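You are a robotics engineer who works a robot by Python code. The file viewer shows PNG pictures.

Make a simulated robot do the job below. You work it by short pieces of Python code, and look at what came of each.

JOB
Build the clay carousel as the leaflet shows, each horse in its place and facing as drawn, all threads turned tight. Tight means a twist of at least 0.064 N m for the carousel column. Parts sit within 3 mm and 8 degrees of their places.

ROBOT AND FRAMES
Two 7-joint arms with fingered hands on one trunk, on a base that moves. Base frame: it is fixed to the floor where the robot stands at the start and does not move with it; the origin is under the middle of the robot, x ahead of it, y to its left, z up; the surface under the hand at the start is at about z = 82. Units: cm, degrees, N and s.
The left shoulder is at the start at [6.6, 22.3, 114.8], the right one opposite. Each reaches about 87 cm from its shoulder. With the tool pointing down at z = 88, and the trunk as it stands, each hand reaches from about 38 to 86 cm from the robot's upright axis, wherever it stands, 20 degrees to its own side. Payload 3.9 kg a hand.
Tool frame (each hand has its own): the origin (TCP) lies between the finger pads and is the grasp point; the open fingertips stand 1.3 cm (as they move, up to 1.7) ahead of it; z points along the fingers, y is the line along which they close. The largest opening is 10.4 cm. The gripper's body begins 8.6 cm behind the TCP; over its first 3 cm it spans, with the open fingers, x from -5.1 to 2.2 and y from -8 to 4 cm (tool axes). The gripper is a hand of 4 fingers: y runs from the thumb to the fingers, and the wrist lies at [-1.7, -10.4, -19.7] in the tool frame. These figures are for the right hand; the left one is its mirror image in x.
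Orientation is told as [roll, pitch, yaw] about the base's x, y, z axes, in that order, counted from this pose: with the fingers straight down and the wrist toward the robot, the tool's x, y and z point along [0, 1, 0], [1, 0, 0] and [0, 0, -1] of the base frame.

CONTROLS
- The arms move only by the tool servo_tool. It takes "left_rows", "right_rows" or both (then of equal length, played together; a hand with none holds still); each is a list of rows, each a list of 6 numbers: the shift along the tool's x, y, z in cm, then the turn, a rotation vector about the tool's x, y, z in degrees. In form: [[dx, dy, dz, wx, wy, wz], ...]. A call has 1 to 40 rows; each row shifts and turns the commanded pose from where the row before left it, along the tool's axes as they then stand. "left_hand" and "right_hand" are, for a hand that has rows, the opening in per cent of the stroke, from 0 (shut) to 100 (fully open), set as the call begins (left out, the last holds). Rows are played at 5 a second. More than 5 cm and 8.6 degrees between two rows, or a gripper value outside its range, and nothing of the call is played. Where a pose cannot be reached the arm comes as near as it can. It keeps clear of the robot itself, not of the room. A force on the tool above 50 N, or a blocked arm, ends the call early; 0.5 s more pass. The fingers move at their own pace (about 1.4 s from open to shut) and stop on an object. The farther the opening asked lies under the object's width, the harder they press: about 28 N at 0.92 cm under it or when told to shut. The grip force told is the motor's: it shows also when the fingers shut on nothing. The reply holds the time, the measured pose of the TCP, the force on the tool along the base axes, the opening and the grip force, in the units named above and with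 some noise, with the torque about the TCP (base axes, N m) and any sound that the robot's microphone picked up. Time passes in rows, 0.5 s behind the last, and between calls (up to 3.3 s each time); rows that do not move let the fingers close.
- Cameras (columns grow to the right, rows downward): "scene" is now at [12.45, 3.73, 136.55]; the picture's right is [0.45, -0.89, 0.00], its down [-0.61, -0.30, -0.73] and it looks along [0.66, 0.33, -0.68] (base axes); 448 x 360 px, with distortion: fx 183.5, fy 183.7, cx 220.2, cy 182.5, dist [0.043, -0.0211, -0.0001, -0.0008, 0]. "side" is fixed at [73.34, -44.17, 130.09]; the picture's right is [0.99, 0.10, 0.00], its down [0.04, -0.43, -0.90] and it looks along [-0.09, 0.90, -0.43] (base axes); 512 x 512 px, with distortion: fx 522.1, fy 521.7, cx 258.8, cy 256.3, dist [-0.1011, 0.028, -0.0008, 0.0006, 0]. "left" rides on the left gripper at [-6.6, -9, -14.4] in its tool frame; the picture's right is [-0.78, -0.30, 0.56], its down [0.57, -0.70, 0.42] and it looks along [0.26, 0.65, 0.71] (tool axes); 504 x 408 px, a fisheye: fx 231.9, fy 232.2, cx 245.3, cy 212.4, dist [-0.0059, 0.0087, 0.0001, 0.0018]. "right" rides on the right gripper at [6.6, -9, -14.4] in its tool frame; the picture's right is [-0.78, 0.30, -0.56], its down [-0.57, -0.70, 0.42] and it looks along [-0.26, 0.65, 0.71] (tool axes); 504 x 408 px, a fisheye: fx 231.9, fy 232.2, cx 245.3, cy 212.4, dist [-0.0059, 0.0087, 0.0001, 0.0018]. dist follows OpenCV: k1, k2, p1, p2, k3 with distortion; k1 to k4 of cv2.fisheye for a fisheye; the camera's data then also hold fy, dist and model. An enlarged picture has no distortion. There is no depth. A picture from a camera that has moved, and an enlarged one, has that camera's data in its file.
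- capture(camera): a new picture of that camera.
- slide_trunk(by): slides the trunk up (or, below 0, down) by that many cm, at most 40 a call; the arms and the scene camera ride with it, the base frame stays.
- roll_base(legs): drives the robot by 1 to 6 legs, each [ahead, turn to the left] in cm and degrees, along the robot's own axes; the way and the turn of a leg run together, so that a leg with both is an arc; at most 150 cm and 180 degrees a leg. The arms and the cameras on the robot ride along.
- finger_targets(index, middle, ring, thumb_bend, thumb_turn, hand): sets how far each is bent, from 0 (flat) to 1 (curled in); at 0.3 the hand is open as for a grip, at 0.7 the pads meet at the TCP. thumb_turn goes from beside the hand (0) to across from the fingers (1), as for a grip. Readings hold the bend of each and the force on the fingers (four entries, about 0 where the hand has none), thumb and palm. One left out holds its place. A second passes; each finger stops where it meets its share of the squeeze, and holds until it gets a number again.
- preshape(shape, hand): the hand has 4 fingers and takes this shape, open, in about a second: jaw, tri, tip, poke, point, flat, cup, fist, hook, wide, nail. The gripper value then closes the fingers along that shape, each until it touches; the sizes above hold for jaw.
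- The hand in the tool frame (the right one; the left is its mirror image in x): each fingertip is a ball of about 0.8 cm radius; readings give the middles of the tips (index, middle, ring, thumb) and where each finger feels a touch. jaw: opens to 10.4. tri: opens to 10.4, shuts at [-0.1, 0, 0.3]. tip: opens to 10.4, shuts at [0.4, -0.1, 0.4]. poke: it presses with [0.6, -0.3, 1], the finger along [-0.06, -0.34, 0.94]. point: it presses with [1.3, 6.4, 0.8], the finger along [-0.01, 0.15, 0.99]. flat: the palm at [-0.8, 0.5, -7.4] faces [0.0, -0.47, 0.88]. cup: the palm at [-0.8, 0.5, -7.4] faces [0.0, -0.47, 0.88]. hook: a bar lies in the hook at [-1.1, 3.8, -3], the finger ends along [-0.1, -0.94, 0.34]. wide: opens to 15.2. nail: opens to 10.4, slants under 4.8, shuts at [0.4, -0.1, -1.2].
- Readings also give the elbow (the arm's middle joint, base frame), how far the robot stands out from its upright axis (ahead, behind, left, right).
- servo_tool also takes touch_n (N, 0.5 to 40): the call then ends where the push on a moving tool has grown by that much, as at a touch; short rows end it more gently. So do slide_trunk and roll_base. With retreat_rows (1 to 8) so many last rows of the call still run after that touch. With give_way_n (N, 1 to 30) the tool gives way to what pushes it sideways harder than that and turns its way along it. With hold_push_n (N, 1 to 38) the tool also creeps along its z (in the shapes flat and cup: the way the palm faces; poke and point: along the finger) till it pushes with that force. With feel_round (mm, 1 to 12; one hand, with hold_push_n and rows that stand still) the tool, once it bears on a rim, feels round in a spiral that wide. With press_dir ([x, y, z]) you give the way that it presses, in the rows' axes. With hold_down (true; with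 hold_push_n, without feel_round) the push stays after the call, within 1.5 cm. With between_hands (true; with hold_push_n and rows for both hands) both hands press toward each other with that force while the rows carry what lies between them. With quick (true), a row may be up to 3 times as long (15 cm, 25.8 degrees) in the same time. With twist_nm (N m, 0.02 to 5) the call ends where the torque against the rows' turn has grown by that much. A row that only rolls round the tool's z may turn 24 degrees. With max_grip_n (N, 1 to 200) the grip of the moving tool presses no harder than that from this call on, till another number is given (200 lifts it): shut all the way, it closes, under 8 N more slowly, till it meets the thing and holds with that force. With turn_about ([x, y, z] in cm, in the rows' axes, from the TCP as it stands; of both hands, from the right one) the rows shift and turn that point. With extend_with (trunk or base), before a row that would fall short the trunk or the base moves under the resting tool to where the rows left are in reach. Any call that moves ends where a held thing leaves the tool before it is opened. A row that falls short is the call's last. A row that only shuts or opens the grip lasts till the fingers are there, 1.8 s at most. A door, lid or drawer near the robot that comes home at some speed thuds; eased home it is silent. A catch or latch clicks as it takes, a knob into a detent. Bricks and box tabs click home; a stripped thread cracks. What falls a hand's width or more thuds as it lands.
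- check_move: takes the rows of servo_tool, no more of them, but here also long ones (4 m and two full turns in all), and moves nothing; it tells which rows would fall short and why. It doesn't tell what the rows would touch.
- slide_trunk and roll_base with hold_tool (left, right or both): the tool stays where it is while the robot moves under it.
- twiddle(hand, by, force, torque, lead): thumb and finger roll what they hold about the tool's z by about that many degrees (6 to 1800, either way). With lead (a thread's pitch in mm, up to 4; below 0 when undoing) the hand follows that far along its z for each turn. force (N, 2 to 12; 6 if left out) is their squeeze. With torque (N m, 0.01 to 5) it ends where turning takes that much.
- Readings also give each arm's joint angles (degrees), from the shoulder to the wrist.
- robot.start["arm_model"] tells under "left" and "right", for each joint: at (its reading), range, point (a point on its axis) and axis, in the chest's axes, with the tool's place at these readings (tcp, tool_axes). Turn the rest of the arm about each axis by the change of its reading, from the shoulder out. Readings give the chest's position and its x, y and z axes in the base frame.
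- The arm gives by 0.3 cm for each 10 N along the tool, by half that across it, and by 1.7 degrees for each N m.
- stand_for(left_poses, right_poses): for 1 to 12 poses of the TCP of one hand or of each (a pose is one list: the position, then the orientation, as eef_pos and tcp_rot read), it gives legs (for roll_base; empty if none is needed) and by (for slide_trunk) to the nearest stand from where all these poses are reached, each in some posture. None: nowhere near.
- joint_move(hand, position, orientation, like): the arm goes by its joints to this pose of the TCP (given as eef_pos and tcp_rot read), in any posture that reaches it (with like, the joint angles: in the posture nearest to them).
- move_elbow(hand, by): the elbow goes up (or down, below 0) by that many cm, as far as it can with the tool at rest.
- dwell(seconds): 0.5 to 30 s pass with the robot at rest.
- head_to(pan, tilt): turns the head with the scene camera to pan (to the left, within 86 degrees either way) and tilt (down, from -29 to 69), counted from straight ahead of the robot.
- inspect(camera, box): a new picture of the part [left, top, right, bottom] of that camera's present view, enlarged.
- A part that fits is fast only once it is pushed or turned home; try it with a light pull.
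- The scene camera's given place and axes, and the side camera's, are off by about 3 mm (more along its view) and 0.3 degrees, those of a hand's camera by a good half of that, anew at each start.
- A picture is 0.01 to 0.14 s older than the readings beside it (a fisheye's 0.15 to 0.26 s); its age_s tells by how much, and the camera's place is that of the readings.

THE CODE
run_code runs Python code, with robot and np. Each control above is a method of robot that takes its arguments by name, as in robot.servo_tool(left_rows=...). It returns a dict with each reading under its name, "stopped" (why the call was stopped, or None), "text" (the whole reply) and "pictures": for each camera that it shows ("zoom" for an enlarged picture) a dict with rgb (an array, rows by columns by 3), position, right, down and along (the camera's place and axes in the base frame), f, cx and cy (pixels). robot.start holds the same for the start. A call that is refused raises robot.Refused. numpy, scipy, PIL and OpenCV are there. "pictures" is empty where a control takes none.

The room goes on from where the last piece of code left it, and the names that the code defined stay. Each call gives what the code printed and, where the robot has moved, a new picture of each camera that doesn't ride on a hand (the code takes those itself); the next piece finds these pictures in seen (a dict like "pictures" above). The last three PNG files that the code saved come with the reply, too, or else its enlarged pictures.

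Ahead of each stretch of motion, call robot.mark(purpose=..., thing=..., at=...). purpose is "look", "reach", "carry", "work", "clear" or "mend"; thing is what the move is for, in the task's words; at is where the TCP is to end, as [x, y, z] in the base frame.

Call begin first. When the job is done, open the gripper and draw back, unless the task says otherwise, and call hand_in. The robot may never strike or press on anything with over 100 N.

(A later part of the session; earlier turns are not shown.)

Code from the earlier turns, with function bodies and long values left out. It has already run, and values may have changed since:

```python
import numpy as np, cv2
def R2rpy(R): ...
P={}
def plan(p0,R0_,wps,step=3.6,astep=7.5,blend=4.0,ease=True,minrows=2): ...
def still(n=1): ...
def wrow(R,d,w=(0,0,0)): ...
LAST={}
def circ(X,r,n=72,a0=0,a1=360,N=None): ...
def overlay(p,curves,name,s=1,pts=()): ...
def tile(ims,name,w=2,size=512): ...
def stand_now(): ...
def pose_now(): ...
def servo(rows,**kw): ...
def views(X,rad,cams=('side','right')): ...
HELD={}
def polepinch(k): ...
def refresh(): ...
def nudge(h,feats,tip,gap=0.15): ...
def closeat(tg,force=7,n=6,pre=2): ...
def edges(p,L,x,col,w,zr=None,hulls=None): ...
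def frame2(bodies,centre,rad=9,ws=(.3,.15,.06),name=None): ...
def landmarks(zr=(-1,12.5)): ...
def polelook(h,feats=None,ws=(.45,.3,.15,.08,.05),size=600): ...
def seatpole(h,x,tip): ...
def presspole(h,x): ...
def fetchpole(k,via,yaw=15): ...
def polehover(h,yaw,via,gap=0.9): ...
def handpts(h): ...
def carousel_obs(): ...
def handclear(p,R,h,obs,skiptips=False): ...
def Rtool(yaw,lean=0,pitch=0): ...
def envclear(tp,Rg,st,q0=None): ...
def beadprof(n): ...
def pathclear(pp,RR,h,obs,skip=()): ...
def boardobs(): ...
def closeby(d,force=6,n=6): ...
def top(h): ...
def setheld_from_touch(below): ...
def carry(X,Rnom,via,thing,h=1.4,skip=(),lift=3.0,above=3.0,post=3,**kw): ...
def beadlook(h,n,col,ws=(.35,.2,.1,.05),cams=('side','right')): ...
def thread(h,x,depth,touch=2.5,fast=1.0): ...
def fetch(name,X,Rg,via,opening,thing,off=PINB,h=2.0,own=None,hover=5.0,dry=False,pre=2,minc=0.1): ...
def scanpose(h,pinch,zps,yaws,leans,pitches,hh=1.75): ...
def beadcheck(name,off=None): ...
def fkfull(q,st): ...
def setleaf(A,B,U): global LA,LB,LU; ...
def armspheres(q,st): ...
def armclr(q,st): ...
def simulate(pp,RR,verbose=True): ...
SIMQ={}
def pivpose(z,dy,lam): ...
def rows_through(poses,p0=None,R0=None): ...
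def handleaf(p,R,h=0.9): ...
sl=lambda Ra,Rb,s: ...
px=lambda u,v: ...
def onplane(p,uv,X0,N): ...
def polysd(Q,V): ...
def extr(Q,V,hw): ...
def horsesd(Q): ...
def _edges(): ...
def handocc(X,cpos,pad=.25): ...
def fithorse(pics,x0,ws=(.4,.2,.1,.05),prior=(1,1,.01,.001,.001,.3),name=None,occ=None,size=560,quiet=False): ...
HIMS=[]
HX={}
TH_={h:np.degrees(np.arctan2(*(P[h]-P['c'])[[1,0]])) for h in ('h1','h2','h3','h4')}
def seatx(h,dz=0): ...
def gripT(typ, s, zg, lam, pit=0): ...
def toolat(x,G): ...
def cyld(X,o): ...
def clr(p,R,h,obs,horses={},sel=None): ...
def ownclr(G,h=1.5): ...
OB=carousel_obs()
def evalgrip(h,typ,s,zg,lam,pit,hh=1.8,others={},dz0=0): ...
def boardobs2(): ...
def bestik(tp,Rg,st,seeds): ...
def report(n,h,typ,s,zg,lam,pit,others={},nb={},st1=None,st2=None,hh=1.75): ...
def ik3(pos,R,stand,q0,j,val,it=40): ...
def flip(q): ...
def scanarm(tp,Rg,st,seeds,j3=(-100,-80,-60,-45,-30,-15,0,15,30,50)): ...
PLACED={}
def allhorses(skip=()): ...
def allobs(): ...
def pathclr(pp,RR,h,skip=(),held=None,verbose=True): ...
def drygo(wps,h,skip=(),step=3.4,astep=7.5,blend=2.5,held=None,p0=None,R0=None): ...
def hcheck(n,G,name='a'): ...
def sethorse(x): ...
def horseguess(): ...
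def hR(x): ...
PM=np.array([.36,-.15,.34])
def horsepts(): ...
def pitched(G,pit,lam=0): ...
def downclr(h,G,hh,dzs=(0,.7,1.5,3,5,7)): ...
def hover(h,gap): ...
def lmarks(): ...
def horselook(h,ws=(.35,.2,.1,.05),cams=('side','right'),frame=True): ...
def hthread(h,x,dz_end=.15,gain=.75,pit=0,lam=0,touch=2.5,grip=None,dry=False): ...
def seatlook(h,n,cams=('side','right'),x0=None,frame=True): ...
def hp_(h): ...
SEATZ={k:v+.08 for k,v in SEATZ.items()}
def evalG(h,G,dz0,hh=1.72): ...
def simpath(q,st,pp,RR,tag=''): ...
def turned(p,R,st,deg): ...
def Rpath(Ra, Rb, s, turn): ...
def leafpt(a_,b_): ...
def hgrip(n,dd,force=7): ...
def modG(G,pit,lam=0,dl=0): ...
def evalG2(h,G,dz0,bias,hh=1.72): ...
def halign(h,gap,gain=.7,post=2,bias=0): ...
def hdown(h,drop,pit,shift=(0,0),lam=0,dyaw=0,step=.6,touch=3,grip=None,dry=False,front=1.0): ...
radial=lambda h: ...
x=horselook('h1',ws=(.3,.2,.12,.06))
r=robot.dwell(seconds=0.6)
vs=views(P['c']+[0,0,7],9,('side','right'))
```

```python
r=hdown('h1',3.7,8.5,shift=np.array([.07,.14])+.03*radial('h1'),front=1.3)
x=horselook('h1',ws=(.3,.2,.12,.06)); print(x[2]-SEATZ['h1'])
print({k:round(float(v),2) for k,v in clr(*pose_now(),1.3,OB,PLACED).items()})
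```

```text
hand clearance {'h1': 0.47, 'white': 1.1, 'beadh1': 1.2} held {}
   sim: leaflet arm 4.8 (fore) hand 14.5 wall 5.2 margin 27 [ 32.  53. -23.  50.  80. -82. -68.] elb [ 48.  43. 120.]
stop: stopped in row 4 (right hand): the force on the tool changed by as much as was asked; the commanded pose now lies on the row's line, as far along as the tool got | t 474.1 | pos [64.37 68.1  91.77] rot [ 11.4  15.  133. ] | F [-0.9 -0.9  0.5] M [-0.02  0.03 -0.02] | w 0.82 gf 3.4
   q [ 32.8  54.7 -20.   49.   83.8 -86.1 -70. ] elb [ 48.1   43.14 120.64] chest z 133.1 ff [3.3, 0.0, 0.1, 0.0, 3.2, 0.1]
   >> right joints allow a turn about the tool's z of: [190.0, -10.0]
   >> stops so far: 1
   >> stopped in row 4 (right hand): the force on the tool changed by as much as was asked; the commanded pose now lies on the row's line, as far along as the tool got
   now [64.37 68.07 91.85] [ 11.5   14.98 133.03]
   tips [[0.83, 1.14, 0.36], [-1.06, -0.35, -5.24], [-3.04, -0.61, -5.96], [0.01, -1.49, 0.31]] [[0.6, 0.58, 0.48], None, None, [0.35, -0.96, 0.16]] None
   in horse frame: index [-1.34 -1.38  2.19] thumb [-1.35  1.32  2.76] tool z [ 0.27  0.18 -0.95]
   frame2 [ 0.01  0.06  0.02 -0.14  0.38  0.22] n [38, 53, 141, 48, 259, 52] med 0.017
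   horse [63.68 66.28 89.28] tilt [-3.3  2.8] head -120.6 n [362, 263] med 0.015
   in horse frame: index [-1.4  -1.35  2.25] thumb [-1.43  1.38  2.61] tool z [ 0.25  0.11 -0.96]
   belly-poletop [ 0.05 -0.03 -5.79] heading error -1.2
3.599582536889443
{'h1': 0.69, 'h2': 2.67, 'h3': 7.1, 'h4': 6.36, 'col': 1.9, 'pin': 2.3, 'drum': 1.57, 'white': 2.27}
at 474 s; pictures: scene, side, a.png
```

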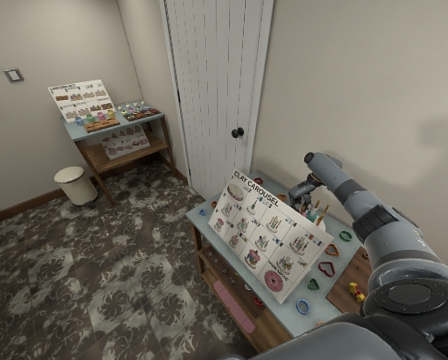

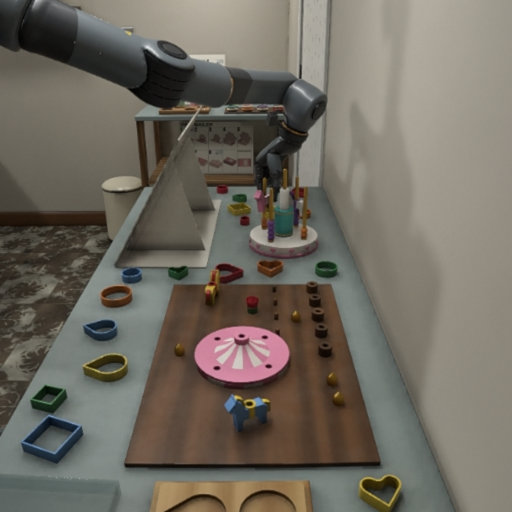

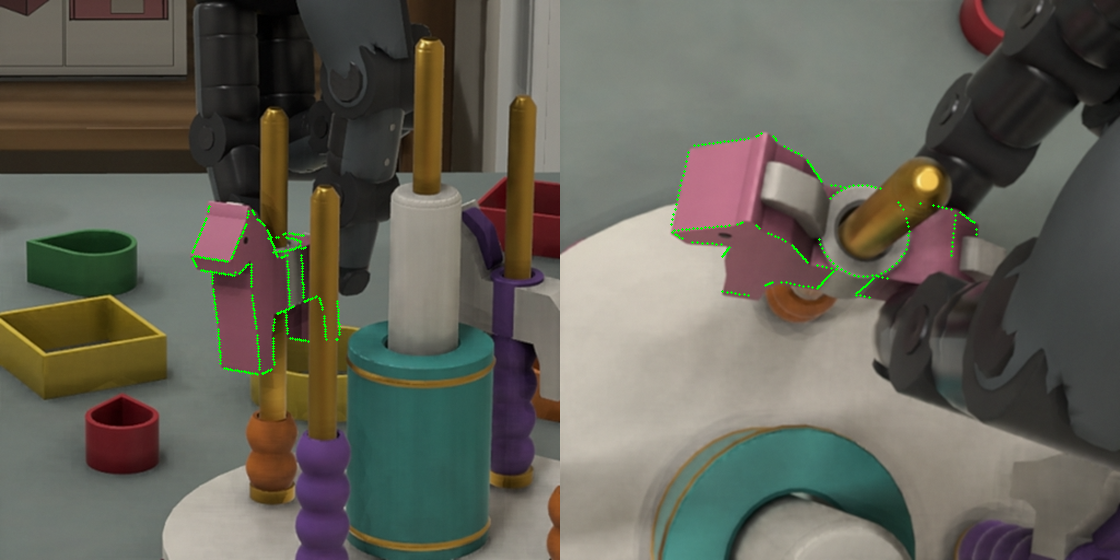

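```python
r=hdown('h1',3.4,3,shift=np.array([-.03,-.03])+.03*radial('h1'),front=2,touch=4)
x=horselook('h1',ws=(.3,.2,.12,.06)); print(x[2]-SEATZ['h1'])
print({k:round(float(v),2) for k,v in clr(*pose_now(),1.3,OB,PLACED).items()},{k:round(float(v),2) for k,v in clr(*pose_now(),1.72,OB,PLACED).items()})
```

```text
hand clearance {'h1': 0.62, 'white': 0.69, 'beadh1': 0.71} held {}
   sim: leaflet arm 4.5 (fore) hand 14.6 wall 6.1 margin 29 [ 34.  52. -23.  45.  81. -82. -71.] elb [ 47.  44. 120.]
stop: stopped in row 5 (right hand): the force on the tool changed by as much as was asked; the commanded pose now lies on the row's line, as far along as the tool got | t 475.7 | pos [64.26 68.1  90.44] rot [ 10.2  18.3 132.6] | F [-0.5  0.8 -0.6] M [ 0.    0.03 -0.02] | w 0.78 gf 3.9
   q [ 31.6  54.1 -21.5  51.1  80.9 -83.6 -67.8] elb [ 47.88  42.79 120.41] chest z 133.1 ff [3.9, 0.0, 0.0, 0.0, 2.9, 0.0]
   >> right joints allow a turn about the tool's z of: [180.0, -10.0]
   >> stops so far: 1
   >> stopped in row 5 (right hand): the force on the tool changed by as much as was asked; the commanded pose now lies on the row's line, as far along as the tool got
   now [64.3  68.1  90.47] [ 10.16  18.29 132.58]
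   tips [[0.83, 1.14, 0.36], [-1.06, -0.35, -5.24], [-3.04, -0.61, -5.96], [0.01, -1.49, 0.31]] [[0.62, 0.56, 0.55], None, None, [0.19, -0.95, 0.21]] None
   in horse frame: index [-1.31 -1.45  2.04] thumb [-1.36  1.21  2.77] tool z [ 0.26  0.24 -0.93]
   frame2 [-0.01  0.11  0.06 -0.09  0.12  0.31] n [40, 60, 179, 53, 240, 69] med 0.015
   horse [63.73 66.28 87.85] tilt [-4.8  1.8] head -120.3 n [363, 223] med 0.013
   in horse frame: index [-1.41 -1.38  2.12] thumb [-1.44  1.33  2.62] tool z [ 0.27  0.16 -0.95]
   belly-poletop [ 0.06 -0.06 -7.22] heading error -0.9
2.172269509724373
{'h1': 0.62, 'h2': 2.87, 'h3': 7.41, 'h4': 6.4, 'col': 2.05, 'pin': 2.6, 'drum': 1.21, 'white': 1.7} {'h1': 0.8, 'h2': 2.77, 'h3': 7.23, 'h4': 6.15, 'col': 1.69, 'pin': 2.31, 'drum': 0.82, 'white': 1.13}
at 476 s; pictures: scene, side, a.png
```

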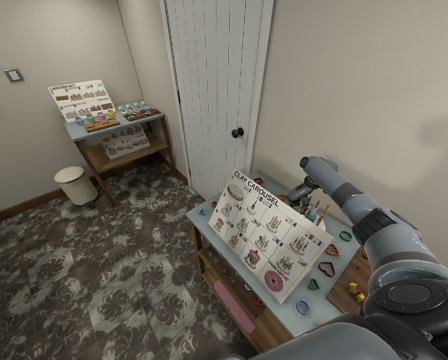

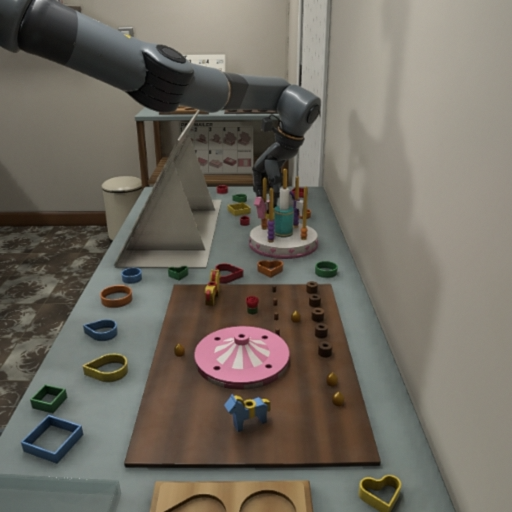

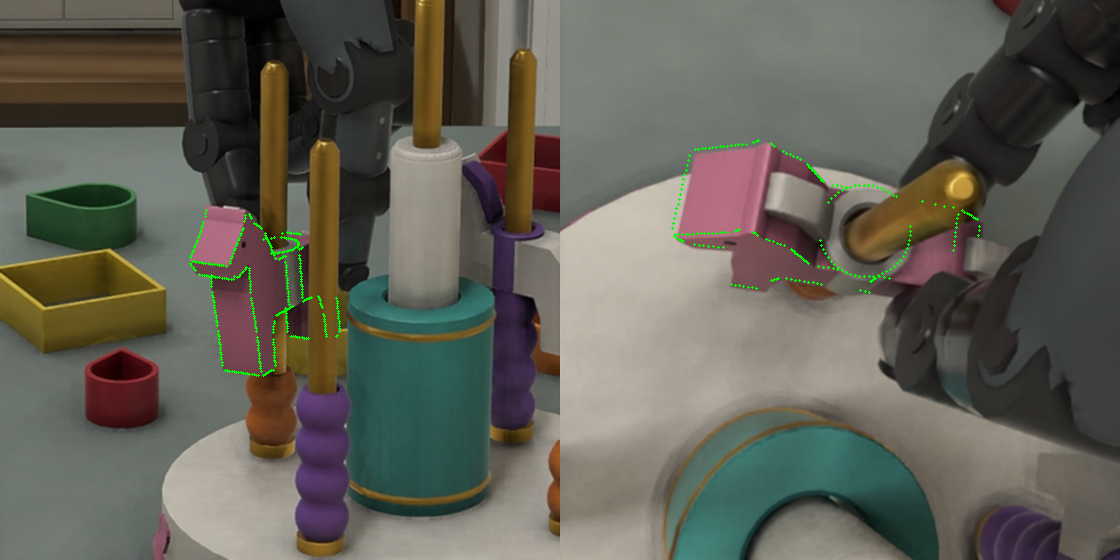

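```python
r=hdown('h1',2.0,0,step=.3,touch=4)
x=horselook('h1',ws=(.3,.2,.12,.06)); print(x[2]-SEATZ['h1'])
print({k:round(float(v),2) for k,v in clr(*pose_now(),1.3,OB,PLACED).items()},{k:round(float(v),2) for k,v in clr(*pose_now(),1.72,OB,PLACED).items()})
```

```text
hand clearance {'h1': 0.62, 'beadh1': 0.67, 'white': 0.7} held {}
   sim: leaflet arm 4.4 (fore) hand 14.8 wall 7.2 margin 32 [ 33.  52. -23.  46.  80. -82. -71.] elb [ 47.  44. 120.]
stop: None | t 477.6 | pos [64.21 68.03 88.61] rot [ 10.1  18.6 132.5] | F [-0.9  1.1  3.7] M [-0.01  0.05 -0.01] | w 0.8 gf 3.8
   q [ 33.2  51.8 -22.8  46.4  79.8 -81.9 -70.1] elb [ 47.3   44.01 120.  ] chest z 133.16 ff [4.5, 0.0, 0.1, 0.0, 4.3, 0.0]
   >> right joints allow a turn about the tool's z of: [180.0, 0.0]
   >> stops so far: 1
   now [64.27 68.12 88.63] [ 10.07  18.67 132.51]
   tips [[0.74, 0.94, 0.38], [-1.06, -0.35, -5.24], [-3.04, -0.61, -5.96], [-0.1, -1.52, 0.28]] [[0.59, 0.45, 0.5], None, None, [0.15, -0.95, 0.2]] [-0.45, 0.29, 3.3]
   in horse frame: index [-1.35 -1.25  2.03] thumb [-1.46  1.24  2.77] tool z [ 0.26  0.25 -0.93]
   frame2 [-0.1   0.1  -0.04 -0.03  0.19  0.32] n [49, 72, 228, 70, 244, 94] med 0.014
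   horse [63.62 66.18 86.33] tilt [0.  4.3] head -123.6 n [366, 224] med 0.021
   in horse frame: index [-1.31 -1.34  1.92] thumb [-1.51  1.17  2.57] tool z [ 0.19  0.22 -0.96]
   belly-poletop [ 0.08 -0.09 -8.74] heading error -4.2
0.6499055920677108
{'h1': 0.57, 'h2': 2.95, 'h3': 7.48, 'h4': 6.41, 'col': 2.04, 'pin': 2.66, 'drum': 0.97, 'white': 0.79} {'h1': 0.74, 'h2': 2.85, 'h3': 7.3, 'h4': 6.15, 'col': 1.73, 'pin': 2.35, 'drum': 0.66, 'white': 0.62}
at 478 s; pictures: scene, side, a.png
```

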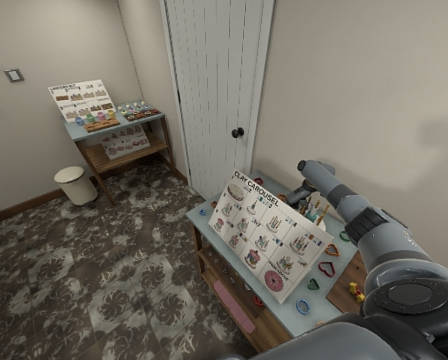

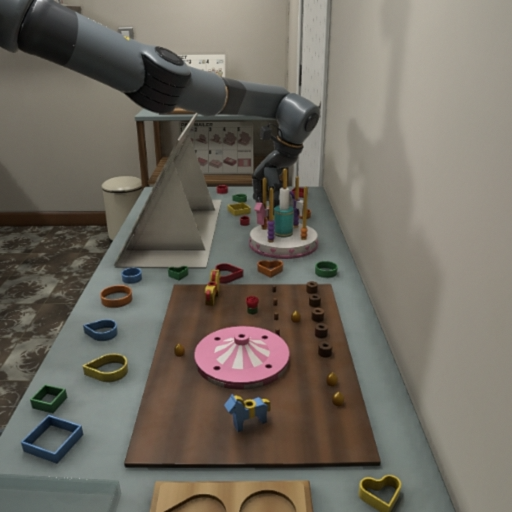

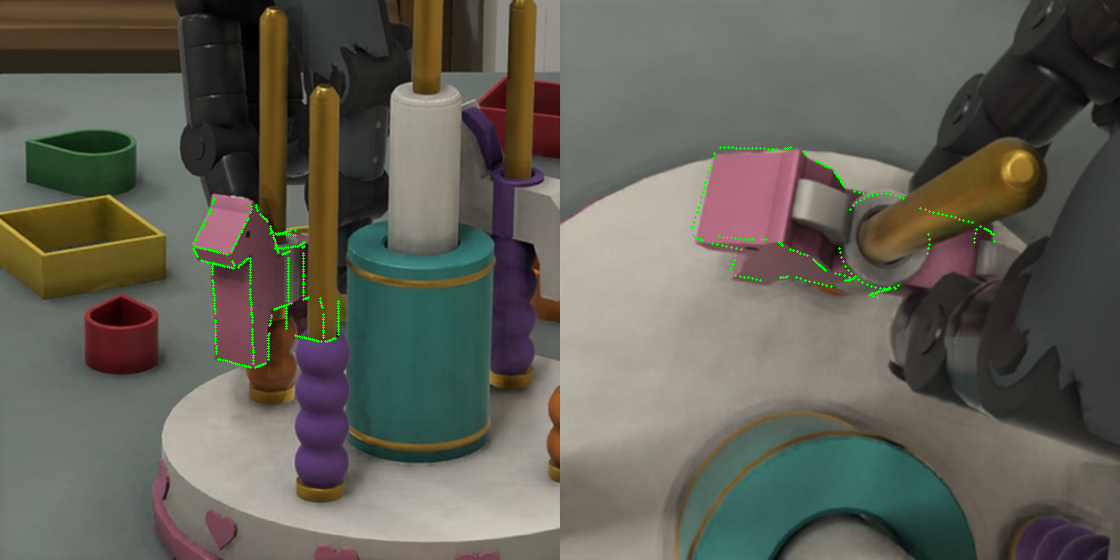

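```python
p,R=pose_now()
r=servo([wrow(R,np.r_[.1*radial('h1'),.14])]+still(2)); print(r.get('right_mean force'),r['right_fingertips'])
x=horselook('h1',ws=(.3,.2,.12,.06,.04)); print(x[2]-SEATZ['h1'])
```

```text
stop: None | t 478.3 | pos [64.2  68.04 88.65] rot [ 10.1  18.6 132.5] | F [-1.2 -0.1  0.7] M [0.   0.08 0.  ] | w 0.8 gf 3.4
   q [ 33.   51.9 -22.7  46.8  79.7 -82.  -69.9] elb [ 47.42  43.9  119.91] chest z 133.15 ff [4.0, 0.1, 0.1, 0.0, 4.1, 0.0]
   >> right joints allow a turn about the tool's z of: [180.0, 0.0]
   >> stops so far: 1
   now [64.26 68.13 88.67] [ 10.1   18.67 132.51]
[-0.04, 0.16, 1.47] [[0.74, 0.94, 0.38], [-1.06, -0.35, -5.24], [-3.04, -0.61, -5.96], [-0.1, -1.52, 0.28]]
   frame2 [-0.12  0.07 -0.05 -0.09  0.2   0.23] n [48, 71, 228, 73, 239, 94] med 0.014
   horse [63.59 66.18 86.33] tilt [-0.3  4.3] head -122.3 n [367, 229] med 0.016
   in horse frame: index [-1.35 -1.29  1.96] thumb [-1.5   1.23  2.61] tool z [ 0.19  0.22 -0.96]
   belly-poletop [ 0.04 -0.09 -8.75] heading error -2.9
0.6456885326101798
at 478 s; pictures: scene, side, a.png
```

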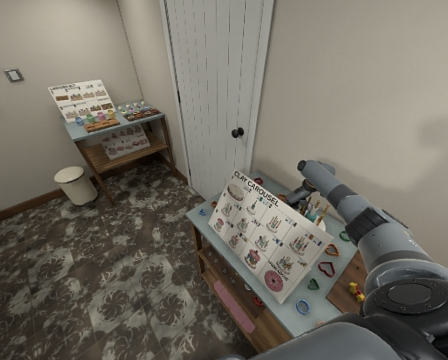

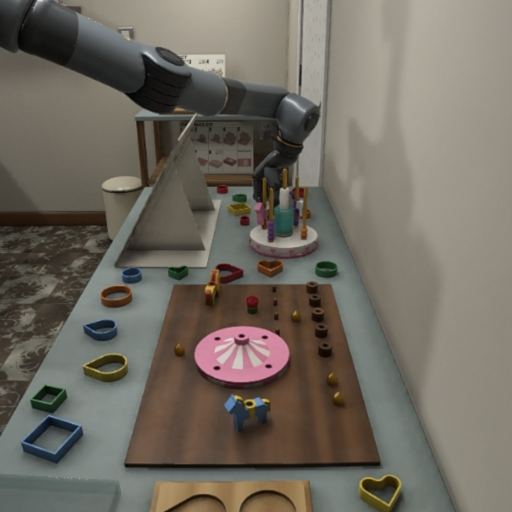

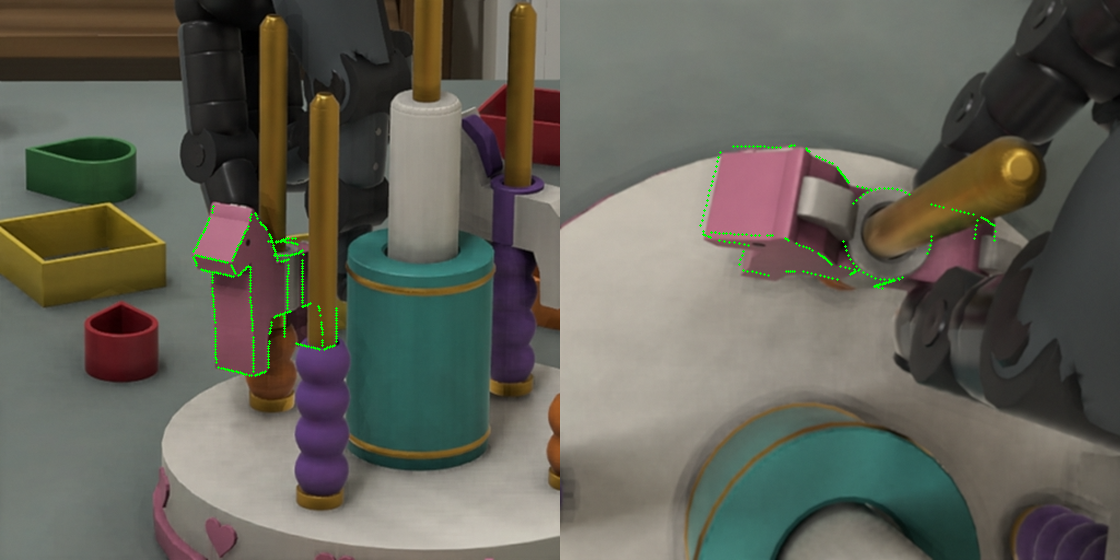

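```python
p,R=pose_now(); robot.mark(purpose='clear',thing='pink horse',at=list(map(float,p+[0,0,11])))
r=servo(still(3),right_hand=19); print(r['right_fingertips'],r.get('right_touch'),r.get('right_mean force'))
x0=seatx('h1'); x0[5]-=np.radians(3)
x=seatlook('h1','pink',x0=x0)
```

```text
stop: None | t 479.9 | pos [64.22 68.04 88.59] rot [ 10.2  18.8 132.5] | F [ 0.9 -0.3  0.7] M [ 0.   -0.02  0.  ] | w 1.81 gf 0.1
   q [ 33.   51.9 -22.7  46.8  79.7 -81.9 -69.9] elb [ 47.14  43.95 120.2 ] chest z 133.07 ff [0.0, 0.1, 0.0, 0.0, 0.1, 0.0]
   >> right joints allow a turn about the tool's z of: [180.0, 0.0]
   >> stops so far: 1
   now [64.28 68.13 88.61] [ 10.14  18.8  132.51]
[[0.78, 1.67, 0.44], [-1.05, -0.38, -4.62], [-2.9, -0.73, -5.39], [0.02, -1.91, 0.29]] None [0.06, 0.03, 0.3]
   frame2 [-0.12  0.09 -0.04 -0.05  0.21  0.25] n [46, 72, 228, 70, 248, 94] med 0.014
   horse [63.51 66.27 85.75] tilt [0.  0.1] head 240.8 n [308, 184] med 0.013
   pink off seat [-0.03 -0.11  0.07] heading error 0.2
at 480 s; pictures: scene, side, a.png
```

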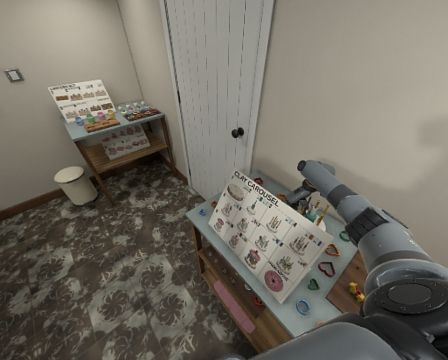

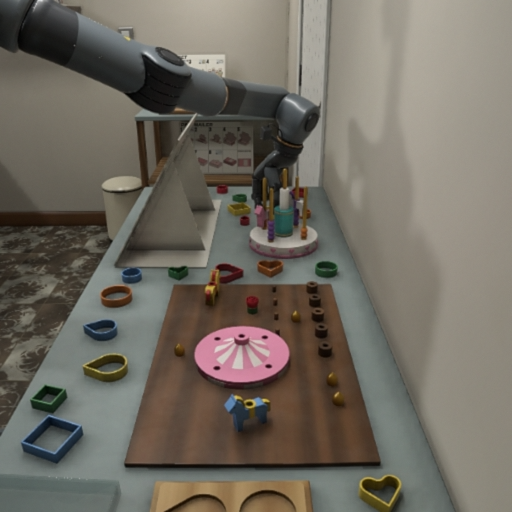

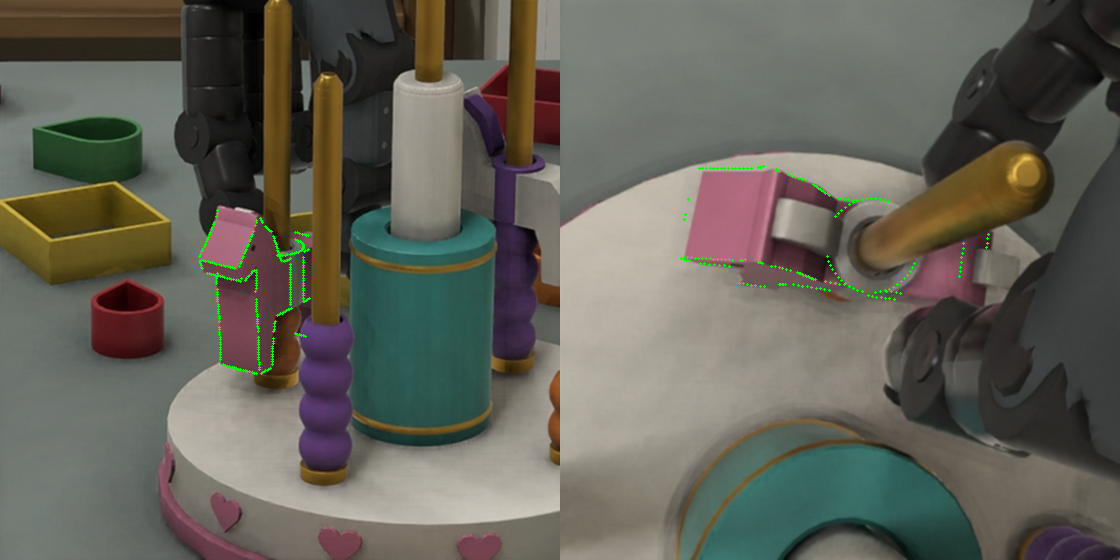

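```python
x[:2]=P['h1'][:2]; PLACED['pink']=x
res=[]
for s,zg in ((1.3,2.8),(1.5,3.0),(1.5,3.4),(1.2,2.5),(1.7,3.7)):
    b=[]
    for lam in (5,10,15,20,25,30):
        G=gripT('I',s,zg,lam,0); b.append((lam,*evalG2('h4',G,0,0),round(float(ownclr(G,1.3)[0]),2),round(float(ownclr(G,1.72)[0]),2)))
    print(s,zg,b)
```

```text
1.3 2.8 [(5, 0.6, 'drum', 0.75, 0.3, 0.22), (10, 0.61, 'drum', 0.75, 0.28, 0.34), (15, 0.62, 'drum', 0.75, 0.26, 0.5), (20, 0.63, 'drum', 0.76, 0.23, 0.53), (25, 0.62, 'h3', 0.76, 0.22, 0.54), (30, 0.46, 'h3', 0.77, 0.22, 0.52)]
1.5 3.0 [(5, 0.77, 'drum', 0.87, 0.31, 0.51), (10, 0.77, 'drum', 0.87, 0.28, 0.62), (15, 0.78, 'drum', 0.87, 0.24, 0.61), (20, 0.77, 'h3', 0.88, 0.23, 0.59), (25, 0.54, 'h3', 0.88, 0.23, 0.58), (30, 0.43, 'h3', 0.89, 0.24, 0.59)]
1.5 3.4 [(5, 0.92, 'drum', 0.87, 0.39, 0.76), (10, 0.92, 'drum', 0.87, 0.33, 0.71), (15, 0.91, 'drum', 0.87, 0.29, 0.67), (20, 0.84, 'h3', 0.88, 0.27, 0.64), (25, 0.57, 'h3', 0.88, 0.26, 0.63), (30, 0.44, 'h3', 0.89, 0.26, 0.62)]
1.2 2.5 [(5, 0.44, 'drum', 0.69, 0.27, -0.03), (10, 0.46, 'drum', 0.7, 0.26, 0.14), (15, 0.47, 'drum', 0.7, 0.24, 0.23), (20, 0.49, 'drum', 0.7, 0.23, 0.26), (25, 0.5, 'drum', 0.71, 0.22, 0.27), (30, 0.49, 'h3', 0.71, 0.22, 0.25)]
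1.7 3.7 [(5, 1.14, 'drum', 1.0, 0.4, 0.76), (10, 1.13, 'drum', 1.0, 0.37, 0.73), (15, 1.04, 'h3', 1.01, 0.35, 0.71), (20, 0.73, 'h3', 1.01, 0.34, 0.69), (25, 0.51, 'h3', 1.01, 0.34, 0.69), (30, 0.39, 'h3', 1.02, 0.35, 0.68)]
at 480 s; pictures: none, as the robot has not moved
```

```python
p,R=pose_now(); p2=p+[0,0,11]
rows1=[wrow(R,[0,0,.5]),wrow(R,[0,0,.8]),wrow(R,[0,0,1.2])]; p1=p+[0,0,2.5]
rows,pp,RR=plan(p1,R,[(p2,R)],2.2); pathclr([p]+list(pp),[R]+list(RR),1.78); print(simulate(pp,RR))
for dz in (0,.5,1,1.5,2,3): print(dz,{k:round(float(v),2) for k,v in clr(p+[0,0,dz],R,1.78,{},PLACED).items()})
r=servo(rows1+rows+still(1))
x=seatlook('h1','pink'); i1=list(HIMS); x2=seatlook('h2','white',frame=False); tile(i1+HIMS,'a',size=450,w=4)
```

```text
hand clearance {'pink': 0.02, 'drum': 0.61, 'white': 0.62} held {}
   sim: leaflet arm 5.7 (fore) hand 12.5 wall 7.3 margin 24 [ 29.  62. -16.  66.  85. -91. -58.] elb [ 50.  40. 123.]
5.69513899432567
0 {'white': 0.62, 'pink': 0.02}
0.5 {'white': 0.58, 'pink': 0.18}
1 {'white': 0.72, 'pink': 0.4}
1.5 {'white': 0.98, 'pink': 0.48}
2 {'white': 1.31, 'pink': 0.73}
3 {'white': 1.92, 'pink': 1.49}
stop: None | t 482.3 | pos [64.29 68.11 99.43] rot [ 10.2  18.8 132.5] | F [ 0.   0.1 -1. ] M [ 0.01 -0.01 -0.03] | w 1.81 gf 0.1
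   q [ 28.7  61.8 -15.7  65.7  83.7 -91.9 -58.7] elb [ 49.98  39.99 122.95] chest z 133.07 ff [0.0, 0.0, 0.0, 0.1, 0.0, 0.1]
   >> right joints allow a turn about the tool's z of: [150.0, -30.0]
   >> stops so far: 1
   now [64.29 68.12 99.48] [ 10.1   18.76 132.47]
   frame2 [-0.06  0.03  0.02 -0.04  0.07  0.15] n [34, 56, 139, 58, 223, 55] med 0.012
   horse [63.5  66.34 85.73] tilt [ 0.8 -0.5] head 240.0 n [310, 192] med 0.017
   pink off seat [-0.03 -0.04  0.05] heading error -0.6
   horse [70.64 68.44 87.91] tilt [-0.3 -0.1] head 148.3 n [220, 270] med 0.017
   white off seat [0.04 0.08 0.03] heading error -2.4
at 482 s; pictures: scene, side, a.png
```

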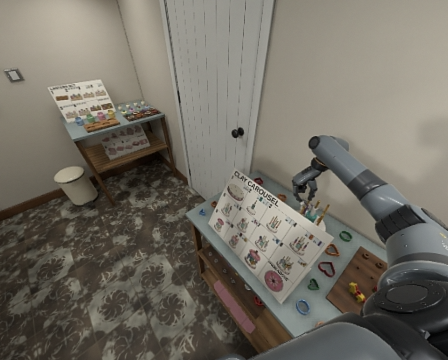

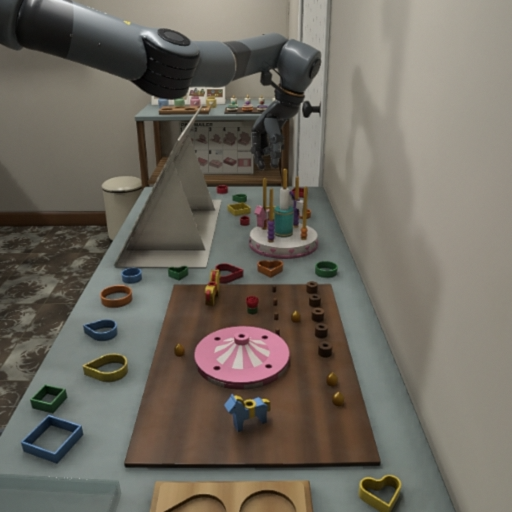

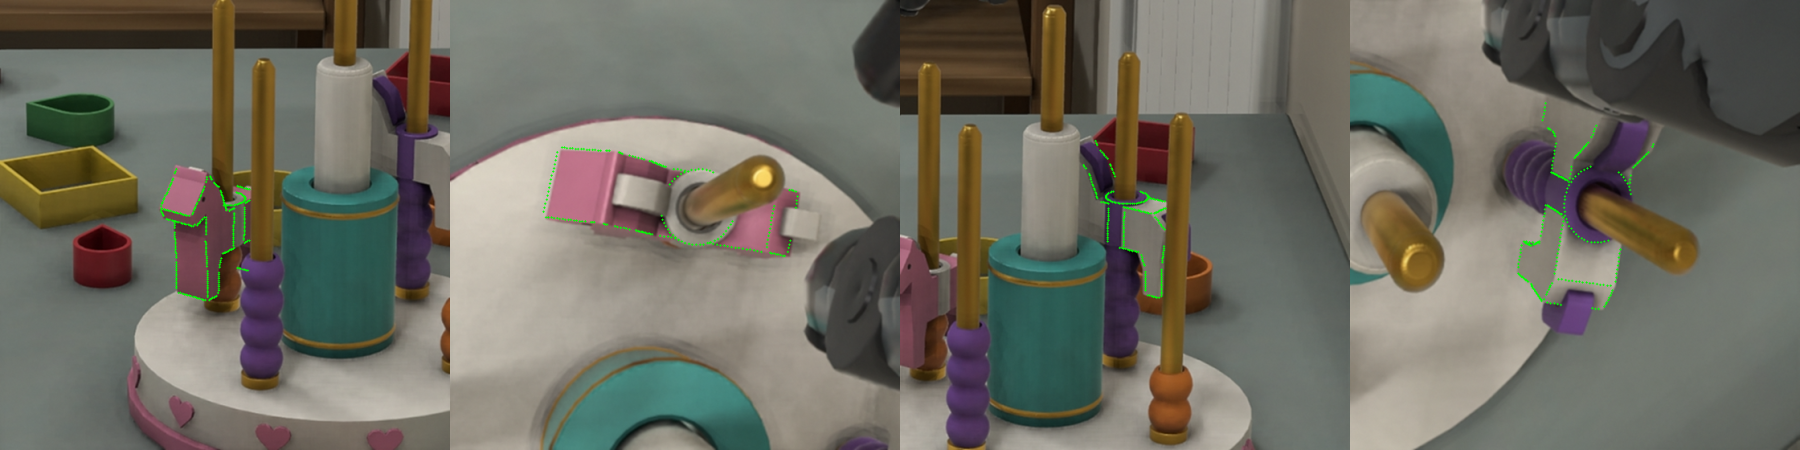

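```python
PLACED['pink']=np.r_[P['h1'][:2],x[2],0,0,x[5]]
HX['blue']=fithorse(views(HX['blue'][:3]+[0,0,2.5],4.2,('side',)),HX['blue'],ws=(.3,.15,.08),prior=(1,1,.001,.001,.001,.2))
HX['yellow']=fithorse(views(HX['yellow'][:3]+[0,0,2.5],4.2,('side',)),HX['yellow'],ws=(.3,.15,.08),prior=(1,1,.001,.001,.001,.2))
Gb=gripT('I',1.5,3.1,15,0); tb,Rb=toolat(HX['blue'],Gb); p,R=pose_now(); st=stand_now(); print(tb,R2rpy(Rb))
def yawof(R): return R2rpy(R)[2]
turn=-((yawof(R)-yawof(Rb))%360); print(turn)
wpb=[(p+[0,-.5,3],R),(np.array([67,54,104.]),Rpath(R,Rb,.25,turn)),(np.array([68,36,101.]),Rpath(R,Rb,.55,turn)),(np.array([66.5,14,96.]),Rpath(R,Rb,.88,turn)),(tb+[0,0,7],Rb),(tb+[0,0,3],Rb)]
rows,pp,RR=drygo(wpb,2.1,astep=8.2,blend=2.0); q=SIMQ['q']
th,Rh_=toolat(hover('h4',.6),Gb); turn2=(yawof(Rh_)-yawof(Rb))%360; print(th,R2rpy(Rh_),turn2)
wps=[(tb+[0,0,4],Rb),(np.array([66,20,98.]),Rpath(Rb,Rh_,.35,turn2)),(np.array([66.5,48,102.]),Rpath(Rb,Rh_,.9,turn2)),(th+[0,0,3],Rh_),(th,Rh_)]
_,pp,RR=plan(tb,Rb,wps,3.4,8,2.0); q=simpath(q,st,pp,RR,'carry blue')
_,pp,RR=plan(th,Rh_,[toolat(seatx('h4'),Gb)],1,3); q=simpath(q,st,pp,RR,'down')
Gy=gripT('T',-1.5,2.4,20,0); ty,Ry=toolat(HX['yellow'],Gy)
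_,pp,RR=plan(*toolat(seatx('h4'),Gb),[(th+[0,0,2],Rh_),(np.array([63,47,100.]),sl(Rh_,Ry,.3)),(ty+[0,0,8],Ry),(ty,Ry)],3.4,8,2.0); q=simpath(q,st,pp,RR,'to yellow')
t3,R3=toolat(hover('h3',.6),Gy)
_,pp,RR=plan(ty,Ry,[(ty+[1,0,8],Ry),(np.array([70,48,101.]),R3),(t3+[0,0,3],R3),(t3,R3)],3.4,8,2.0); q=simpath(q,st,pp,RR,'carry yellow')
_,pp,RR=plan(t3,R3,[toolat(seatx('h3',6),Gy),toolat(seatx('h3',1),modG(Gy,14))],1,3); q=simpath(q,st,pp,RR,'down')
```

```text
horse [67.11  5.82 82.92] tilt [-0. -0.] head 211.3 n [431] med 0.008
   horse [56.88 36.24 82.9 ] tilt [ 0.  -0.4] head 83.6 n [407] med 0.004
[65.44  4.78 86.24] [ 15.01   2.42 -76.85]
-209.1676334296157
   hand clearance {'blue': 1.04, 'h1': 2.33, 'pin': 2.33} held {}
   sim: leaflet arm 8.7 (elbow) hand 12.4 wall 7.2 margin 9 [-47.  10.  49.  99.   5. -69. 106.] elb [ 22.  12. 113.]
   30 rows; every row is in reach
[67.24 58.37 99.  ] [15.    2.43 42.51] 119.36411799417886
   carry blue leaf 9.0 cap wall 10.0 margin 9 err 0.00 [-32  62  19 107  58 -47  38] elb [ 46.  18. 122.]
   down leaf 5.6 cap wall 10.0 margin 34 err 0.00 [-26  58   8  98  53 -40  35] elb [ 45.  19. 119.]
   to yellow leaf 5.6 cap wall 10.0 margin 9 err 0.00 [-52   2  18 119 -11 -48  91] elb [ 17.  13. 113.]
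   carry yellow leaf -2.5 fore wall 8.6 margin 11 err 0.00 [  3  31  13  93  -8 -97 113] elb [ 40.  33. 109.]
   down leaf -4.0 fore wall 8.0 margin 18 err 0.00 [  4  29  17  81   3 -86 111] elb [ 39.  34. 108.]
at 482 s; pictures: scene, side, 2199_zoom.png, 2205_zoom.png
```

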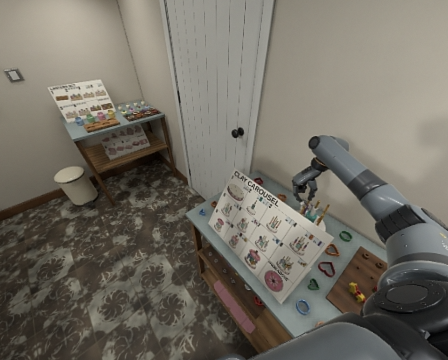

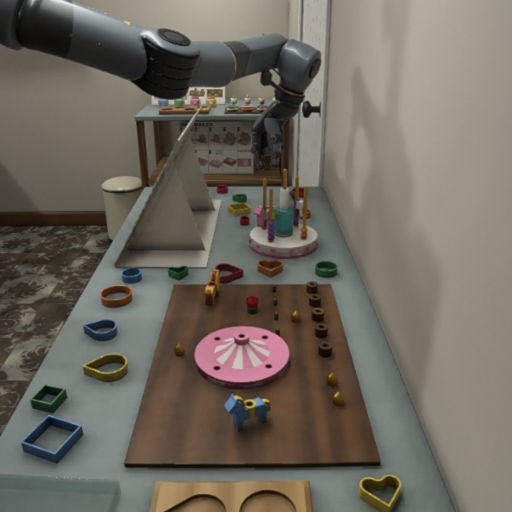

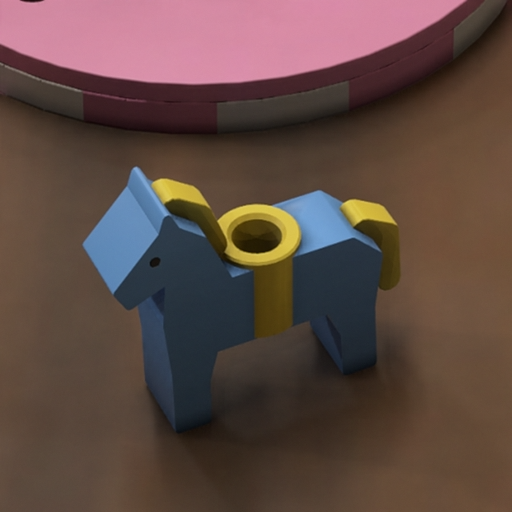

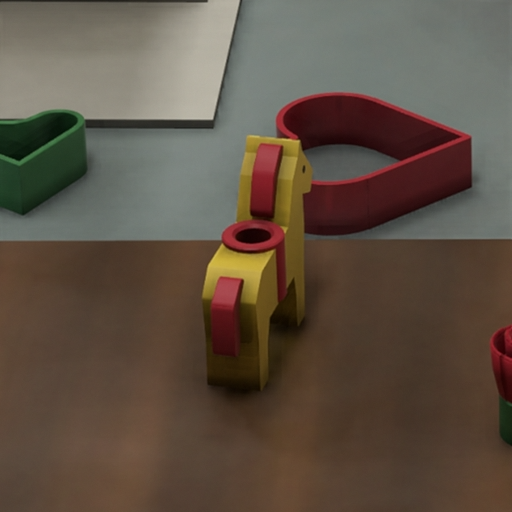

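```python
rows,pp,RR=plan(p,R,wpb,3.4,8.2,2.0)
robot.mark(purpose='reach',thing='blue horse',at=list(map(float,tb)))
r=servo(rows[:3]); 
r=servo(rows[3:]+still(2),right_hand=27)
d,xb=hcheck('blue',Gb)
```

```text
stop: None | t 483.4 | pos [ 64.76  64.86 102.79] rot [ 10.1  17.8 121.6] | F [ 0.2  0.4 -0.9] M [0.   0.03 0.  ] | w 1.81 gf 0.1
   q [ 18.3  69.2  -7.8  75.8  89.5 -89.6 -47. ] elb [ 50.97  34.98 124.38] chest z 133.04 ff [0.0, 0.0, 0.0, 0.1, 0.1, 0.0]
   >> right joints allow a turn about the tool's z of: [210.0, -40.0]
   >> stops so far: 1
   now [ 64.8   64.87 102.86] [ 10.14  17.79 121.62]
stop: None | t 489.5 | pos [65.84  4.91 89.54] rot [ 14.6   2.4 -76.6] | F [-0.2  0.3  0.1] M [ 0.04  0.01 -0.02] | w 2.47 gf 0.1
   q [-39.7   7.2  56.8  97.6   1.6 -71.2  98. ] elb [ 22.74  14.51 110.7 ] chest z 133.12 ff [0.0, 0.0, 0.0, 0.0, 0.1, 0.0]
   >> right joints allow a turn about the tool's z of: [130.0, -70.0]
   >> stops so far: 1
   now [65.75  4.91 89.57] [ 14.59   2.4  -76.63]
   horse [67.07  5.77 82.92] tilt [ 0. -0.] head 211.7 n [274] med 0.006
   horse [67.11  5.82 82.92] tilt [-0. -0.] head 211.3 n [374] med 0.007
   to go [-0.26 -0.2  -3.36] turn [ 0.1 -0.4  0.2] | by side [-0.32 -0.13 -3.33]
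at 490 s; pictures: scene, side, a.png
```

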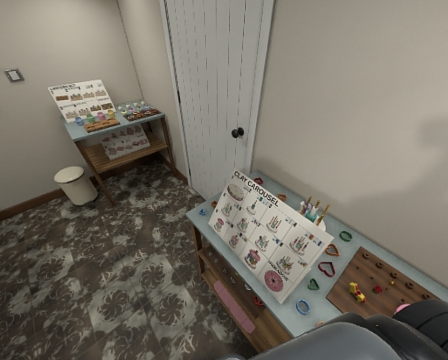

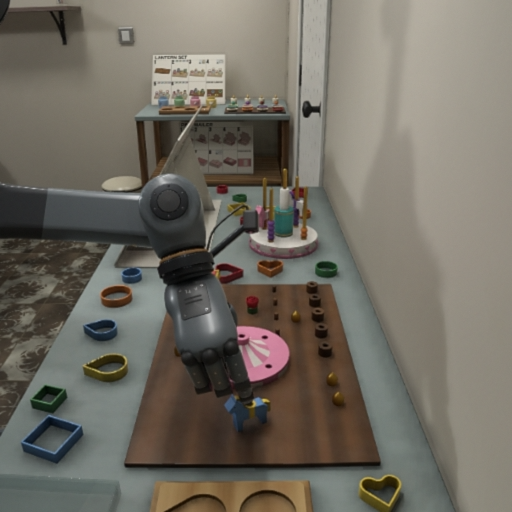

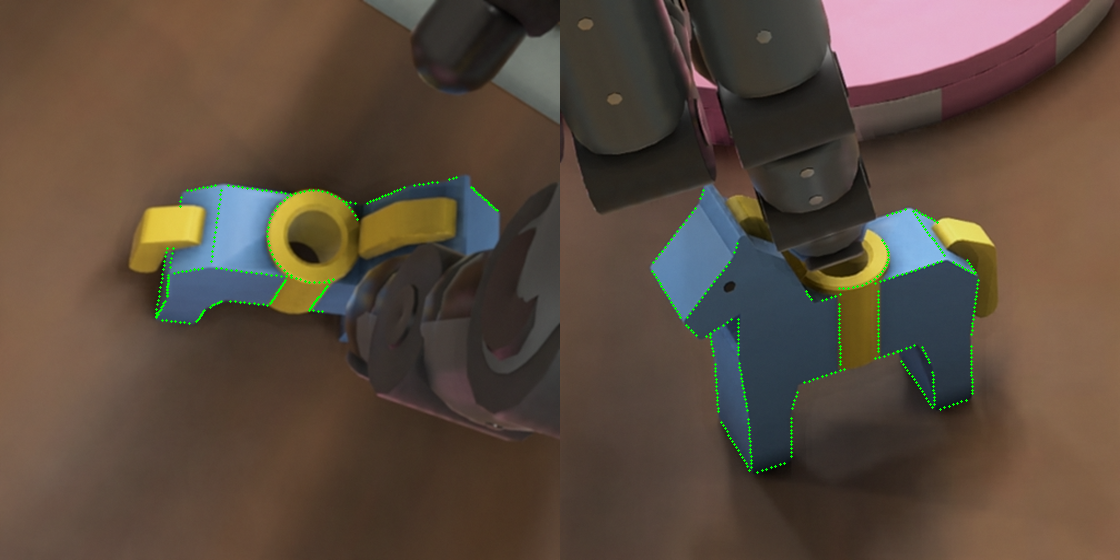

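```python
LASTFIT=xb
hgrip('blue',[-.28,-.17,-3.35])
```

```text
stop: None | t 491.3 | pos [65.48  4.7  86.13] rot [ 14.6   2.4 -76.6] | F [-0.1  0.8 -0.1] M [ 0.   -0.01 -0.01] | w 2.47 gf 0.1
   q [-38.5   7.   54.8  92.2  -0.5 -66.2 100.2] elb [ 22.58  14.96 110.04] chest z 133.17 ff [0.1, 0.0, 0.0, 0.0, 0.0, 0.1]
   >> right joints allow a turn about the tool's z of: [130.0, -80.0]
   >> stops so far: 1
   now [65.45  4.75 86.08] [ 14.6    2.37 -76.62]
stop: None | t 493.5 | pos [65.48  4.72 86.13] rot [ 14.6   2.4 -76.6] | F [ 0.1  0.2 -0.4] M [-0.01  0.03  0.01] | w 0.73 gf 6.7
   q [-38.5   7.   54.8  92.2  -0.6 -66.2 100.3] elb [ 22.46  15.   110.01] chest z 133.17 ff [7.4, 0.0, 0.1, 0.0, 7.3, 0.0]
   >> right joints allow a turn about the tool's z of: [130.0, -80.0]
   >> stops so far: 1
   now [65.44  4.77 86.08] [ 14.62   2.37 -76.63]
   tips [[0.8, 1.21, 0.46], [-1.07, -0.2, -5.74], [-2.97, -0.5, -6.49], [-0.14, -1.26, 0.36]] [[0.65, 0.7, 0.38], None, None, [0.05, -0.61, 0.38]]
   horse [66.87  5.83 82.91] tilt [ 1.2 -0.8] head 217.2 n [257] med 0.002
   in horse frame: index [1.47 1.36 2.9 ] thumb [ 1.33 -1.28  2.79] tool z [-0.25  0.09 -0.96]
at 494 s; pictures: scene, side, a.png
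```

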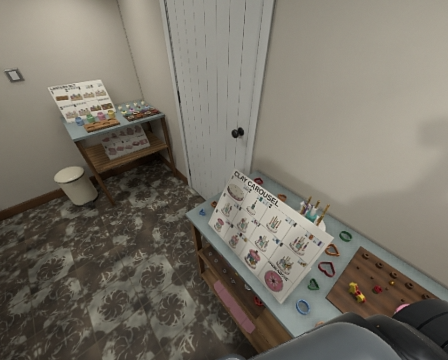

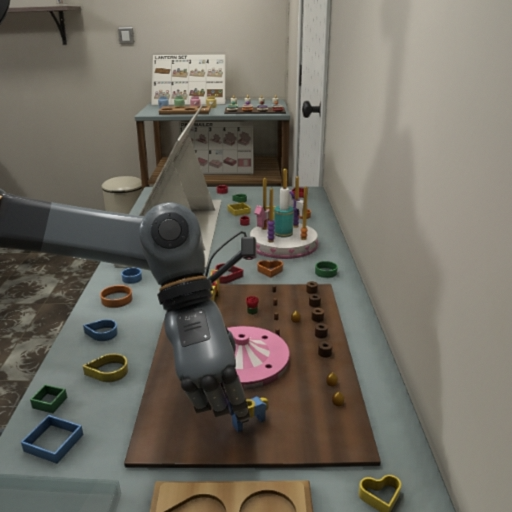

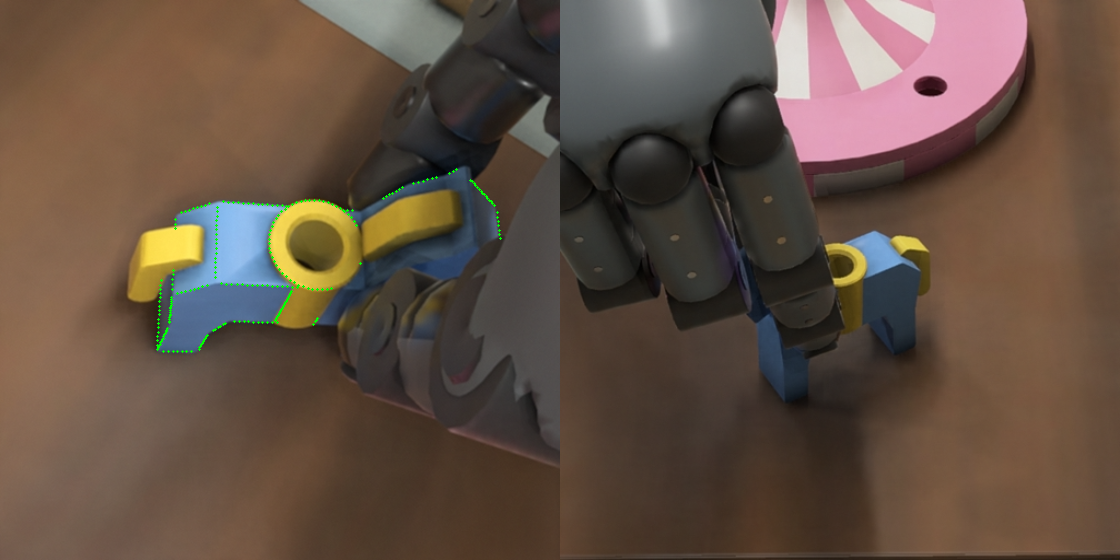

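```python
Gm=HELD['G']; downclr('h4',Gm,1.3); downclr('h4',Gm,1.72)
p,R=pose_now(); th,Rh_=toolat(hover('h4',.6),Gm); turn2=(yawof(Rh_)-yawof(R))%360; print(th,R2rpy(Rh_),turn2)
wps=[(p+[0,0,4],R),(np.array([66,18,97.]),Rpath(R,Rh_,.3,turn2)),(np.array([67,48,102.]),Rpath(R,Rh_,.9,turn2)),(th+[0,-.5,3],Rh_),(th+[0,0,1.8],Rh_),(th,Rh_)]
rows,pp,RR=drygo(wps,1.3,held=horsepts(),astep=8,blend=1.8)
_,pp,RR=plan(th,Rh_,[toolat(seatx('h4'),Gm)],1,3); q=simpath(SIMQ['q'],stand_now(),pp,RR,'down')
```

```text
0.0: 0.52 h4 | 0.7: 0.52 h4 | 1.5: 0.52 h4 | 3.0: 0.52 h4 | 5.0: 0.52 h4 | 7.0: 0.95 h4
    0.0: 0.72 h4 | 0.7: 0.72 h4 | 1.5: 0.72 h4 | 3.0: 0.72 h4 | 5.0: 0.72 h4 | 7.0: 1.11 h4
[67.05 58.35 98.82] [15.62  1.26 36.85] 113.47350878204503
   hand clearance {'h4': 1.53, 'board': 2.11, 'pin': 2.58} held {'board': -0.03, 'h4': 0.68, 'col': 3.69}
   sim: leaflet arm 7.5 (fore) hand 12.2 wall 10.6 margin 17 [-26.  48.  23. 109.  46. -57.  37.] elb [ 42.  19. 116.]
   21 rows; every row is in reach
   down leaf 4.0 fore wall 10.6 margin 35 err 0.00 [-23  43  15  99  42 -48  34] elb [ 40.  20. 114.]
at 494 s; pictures: scene, side
```

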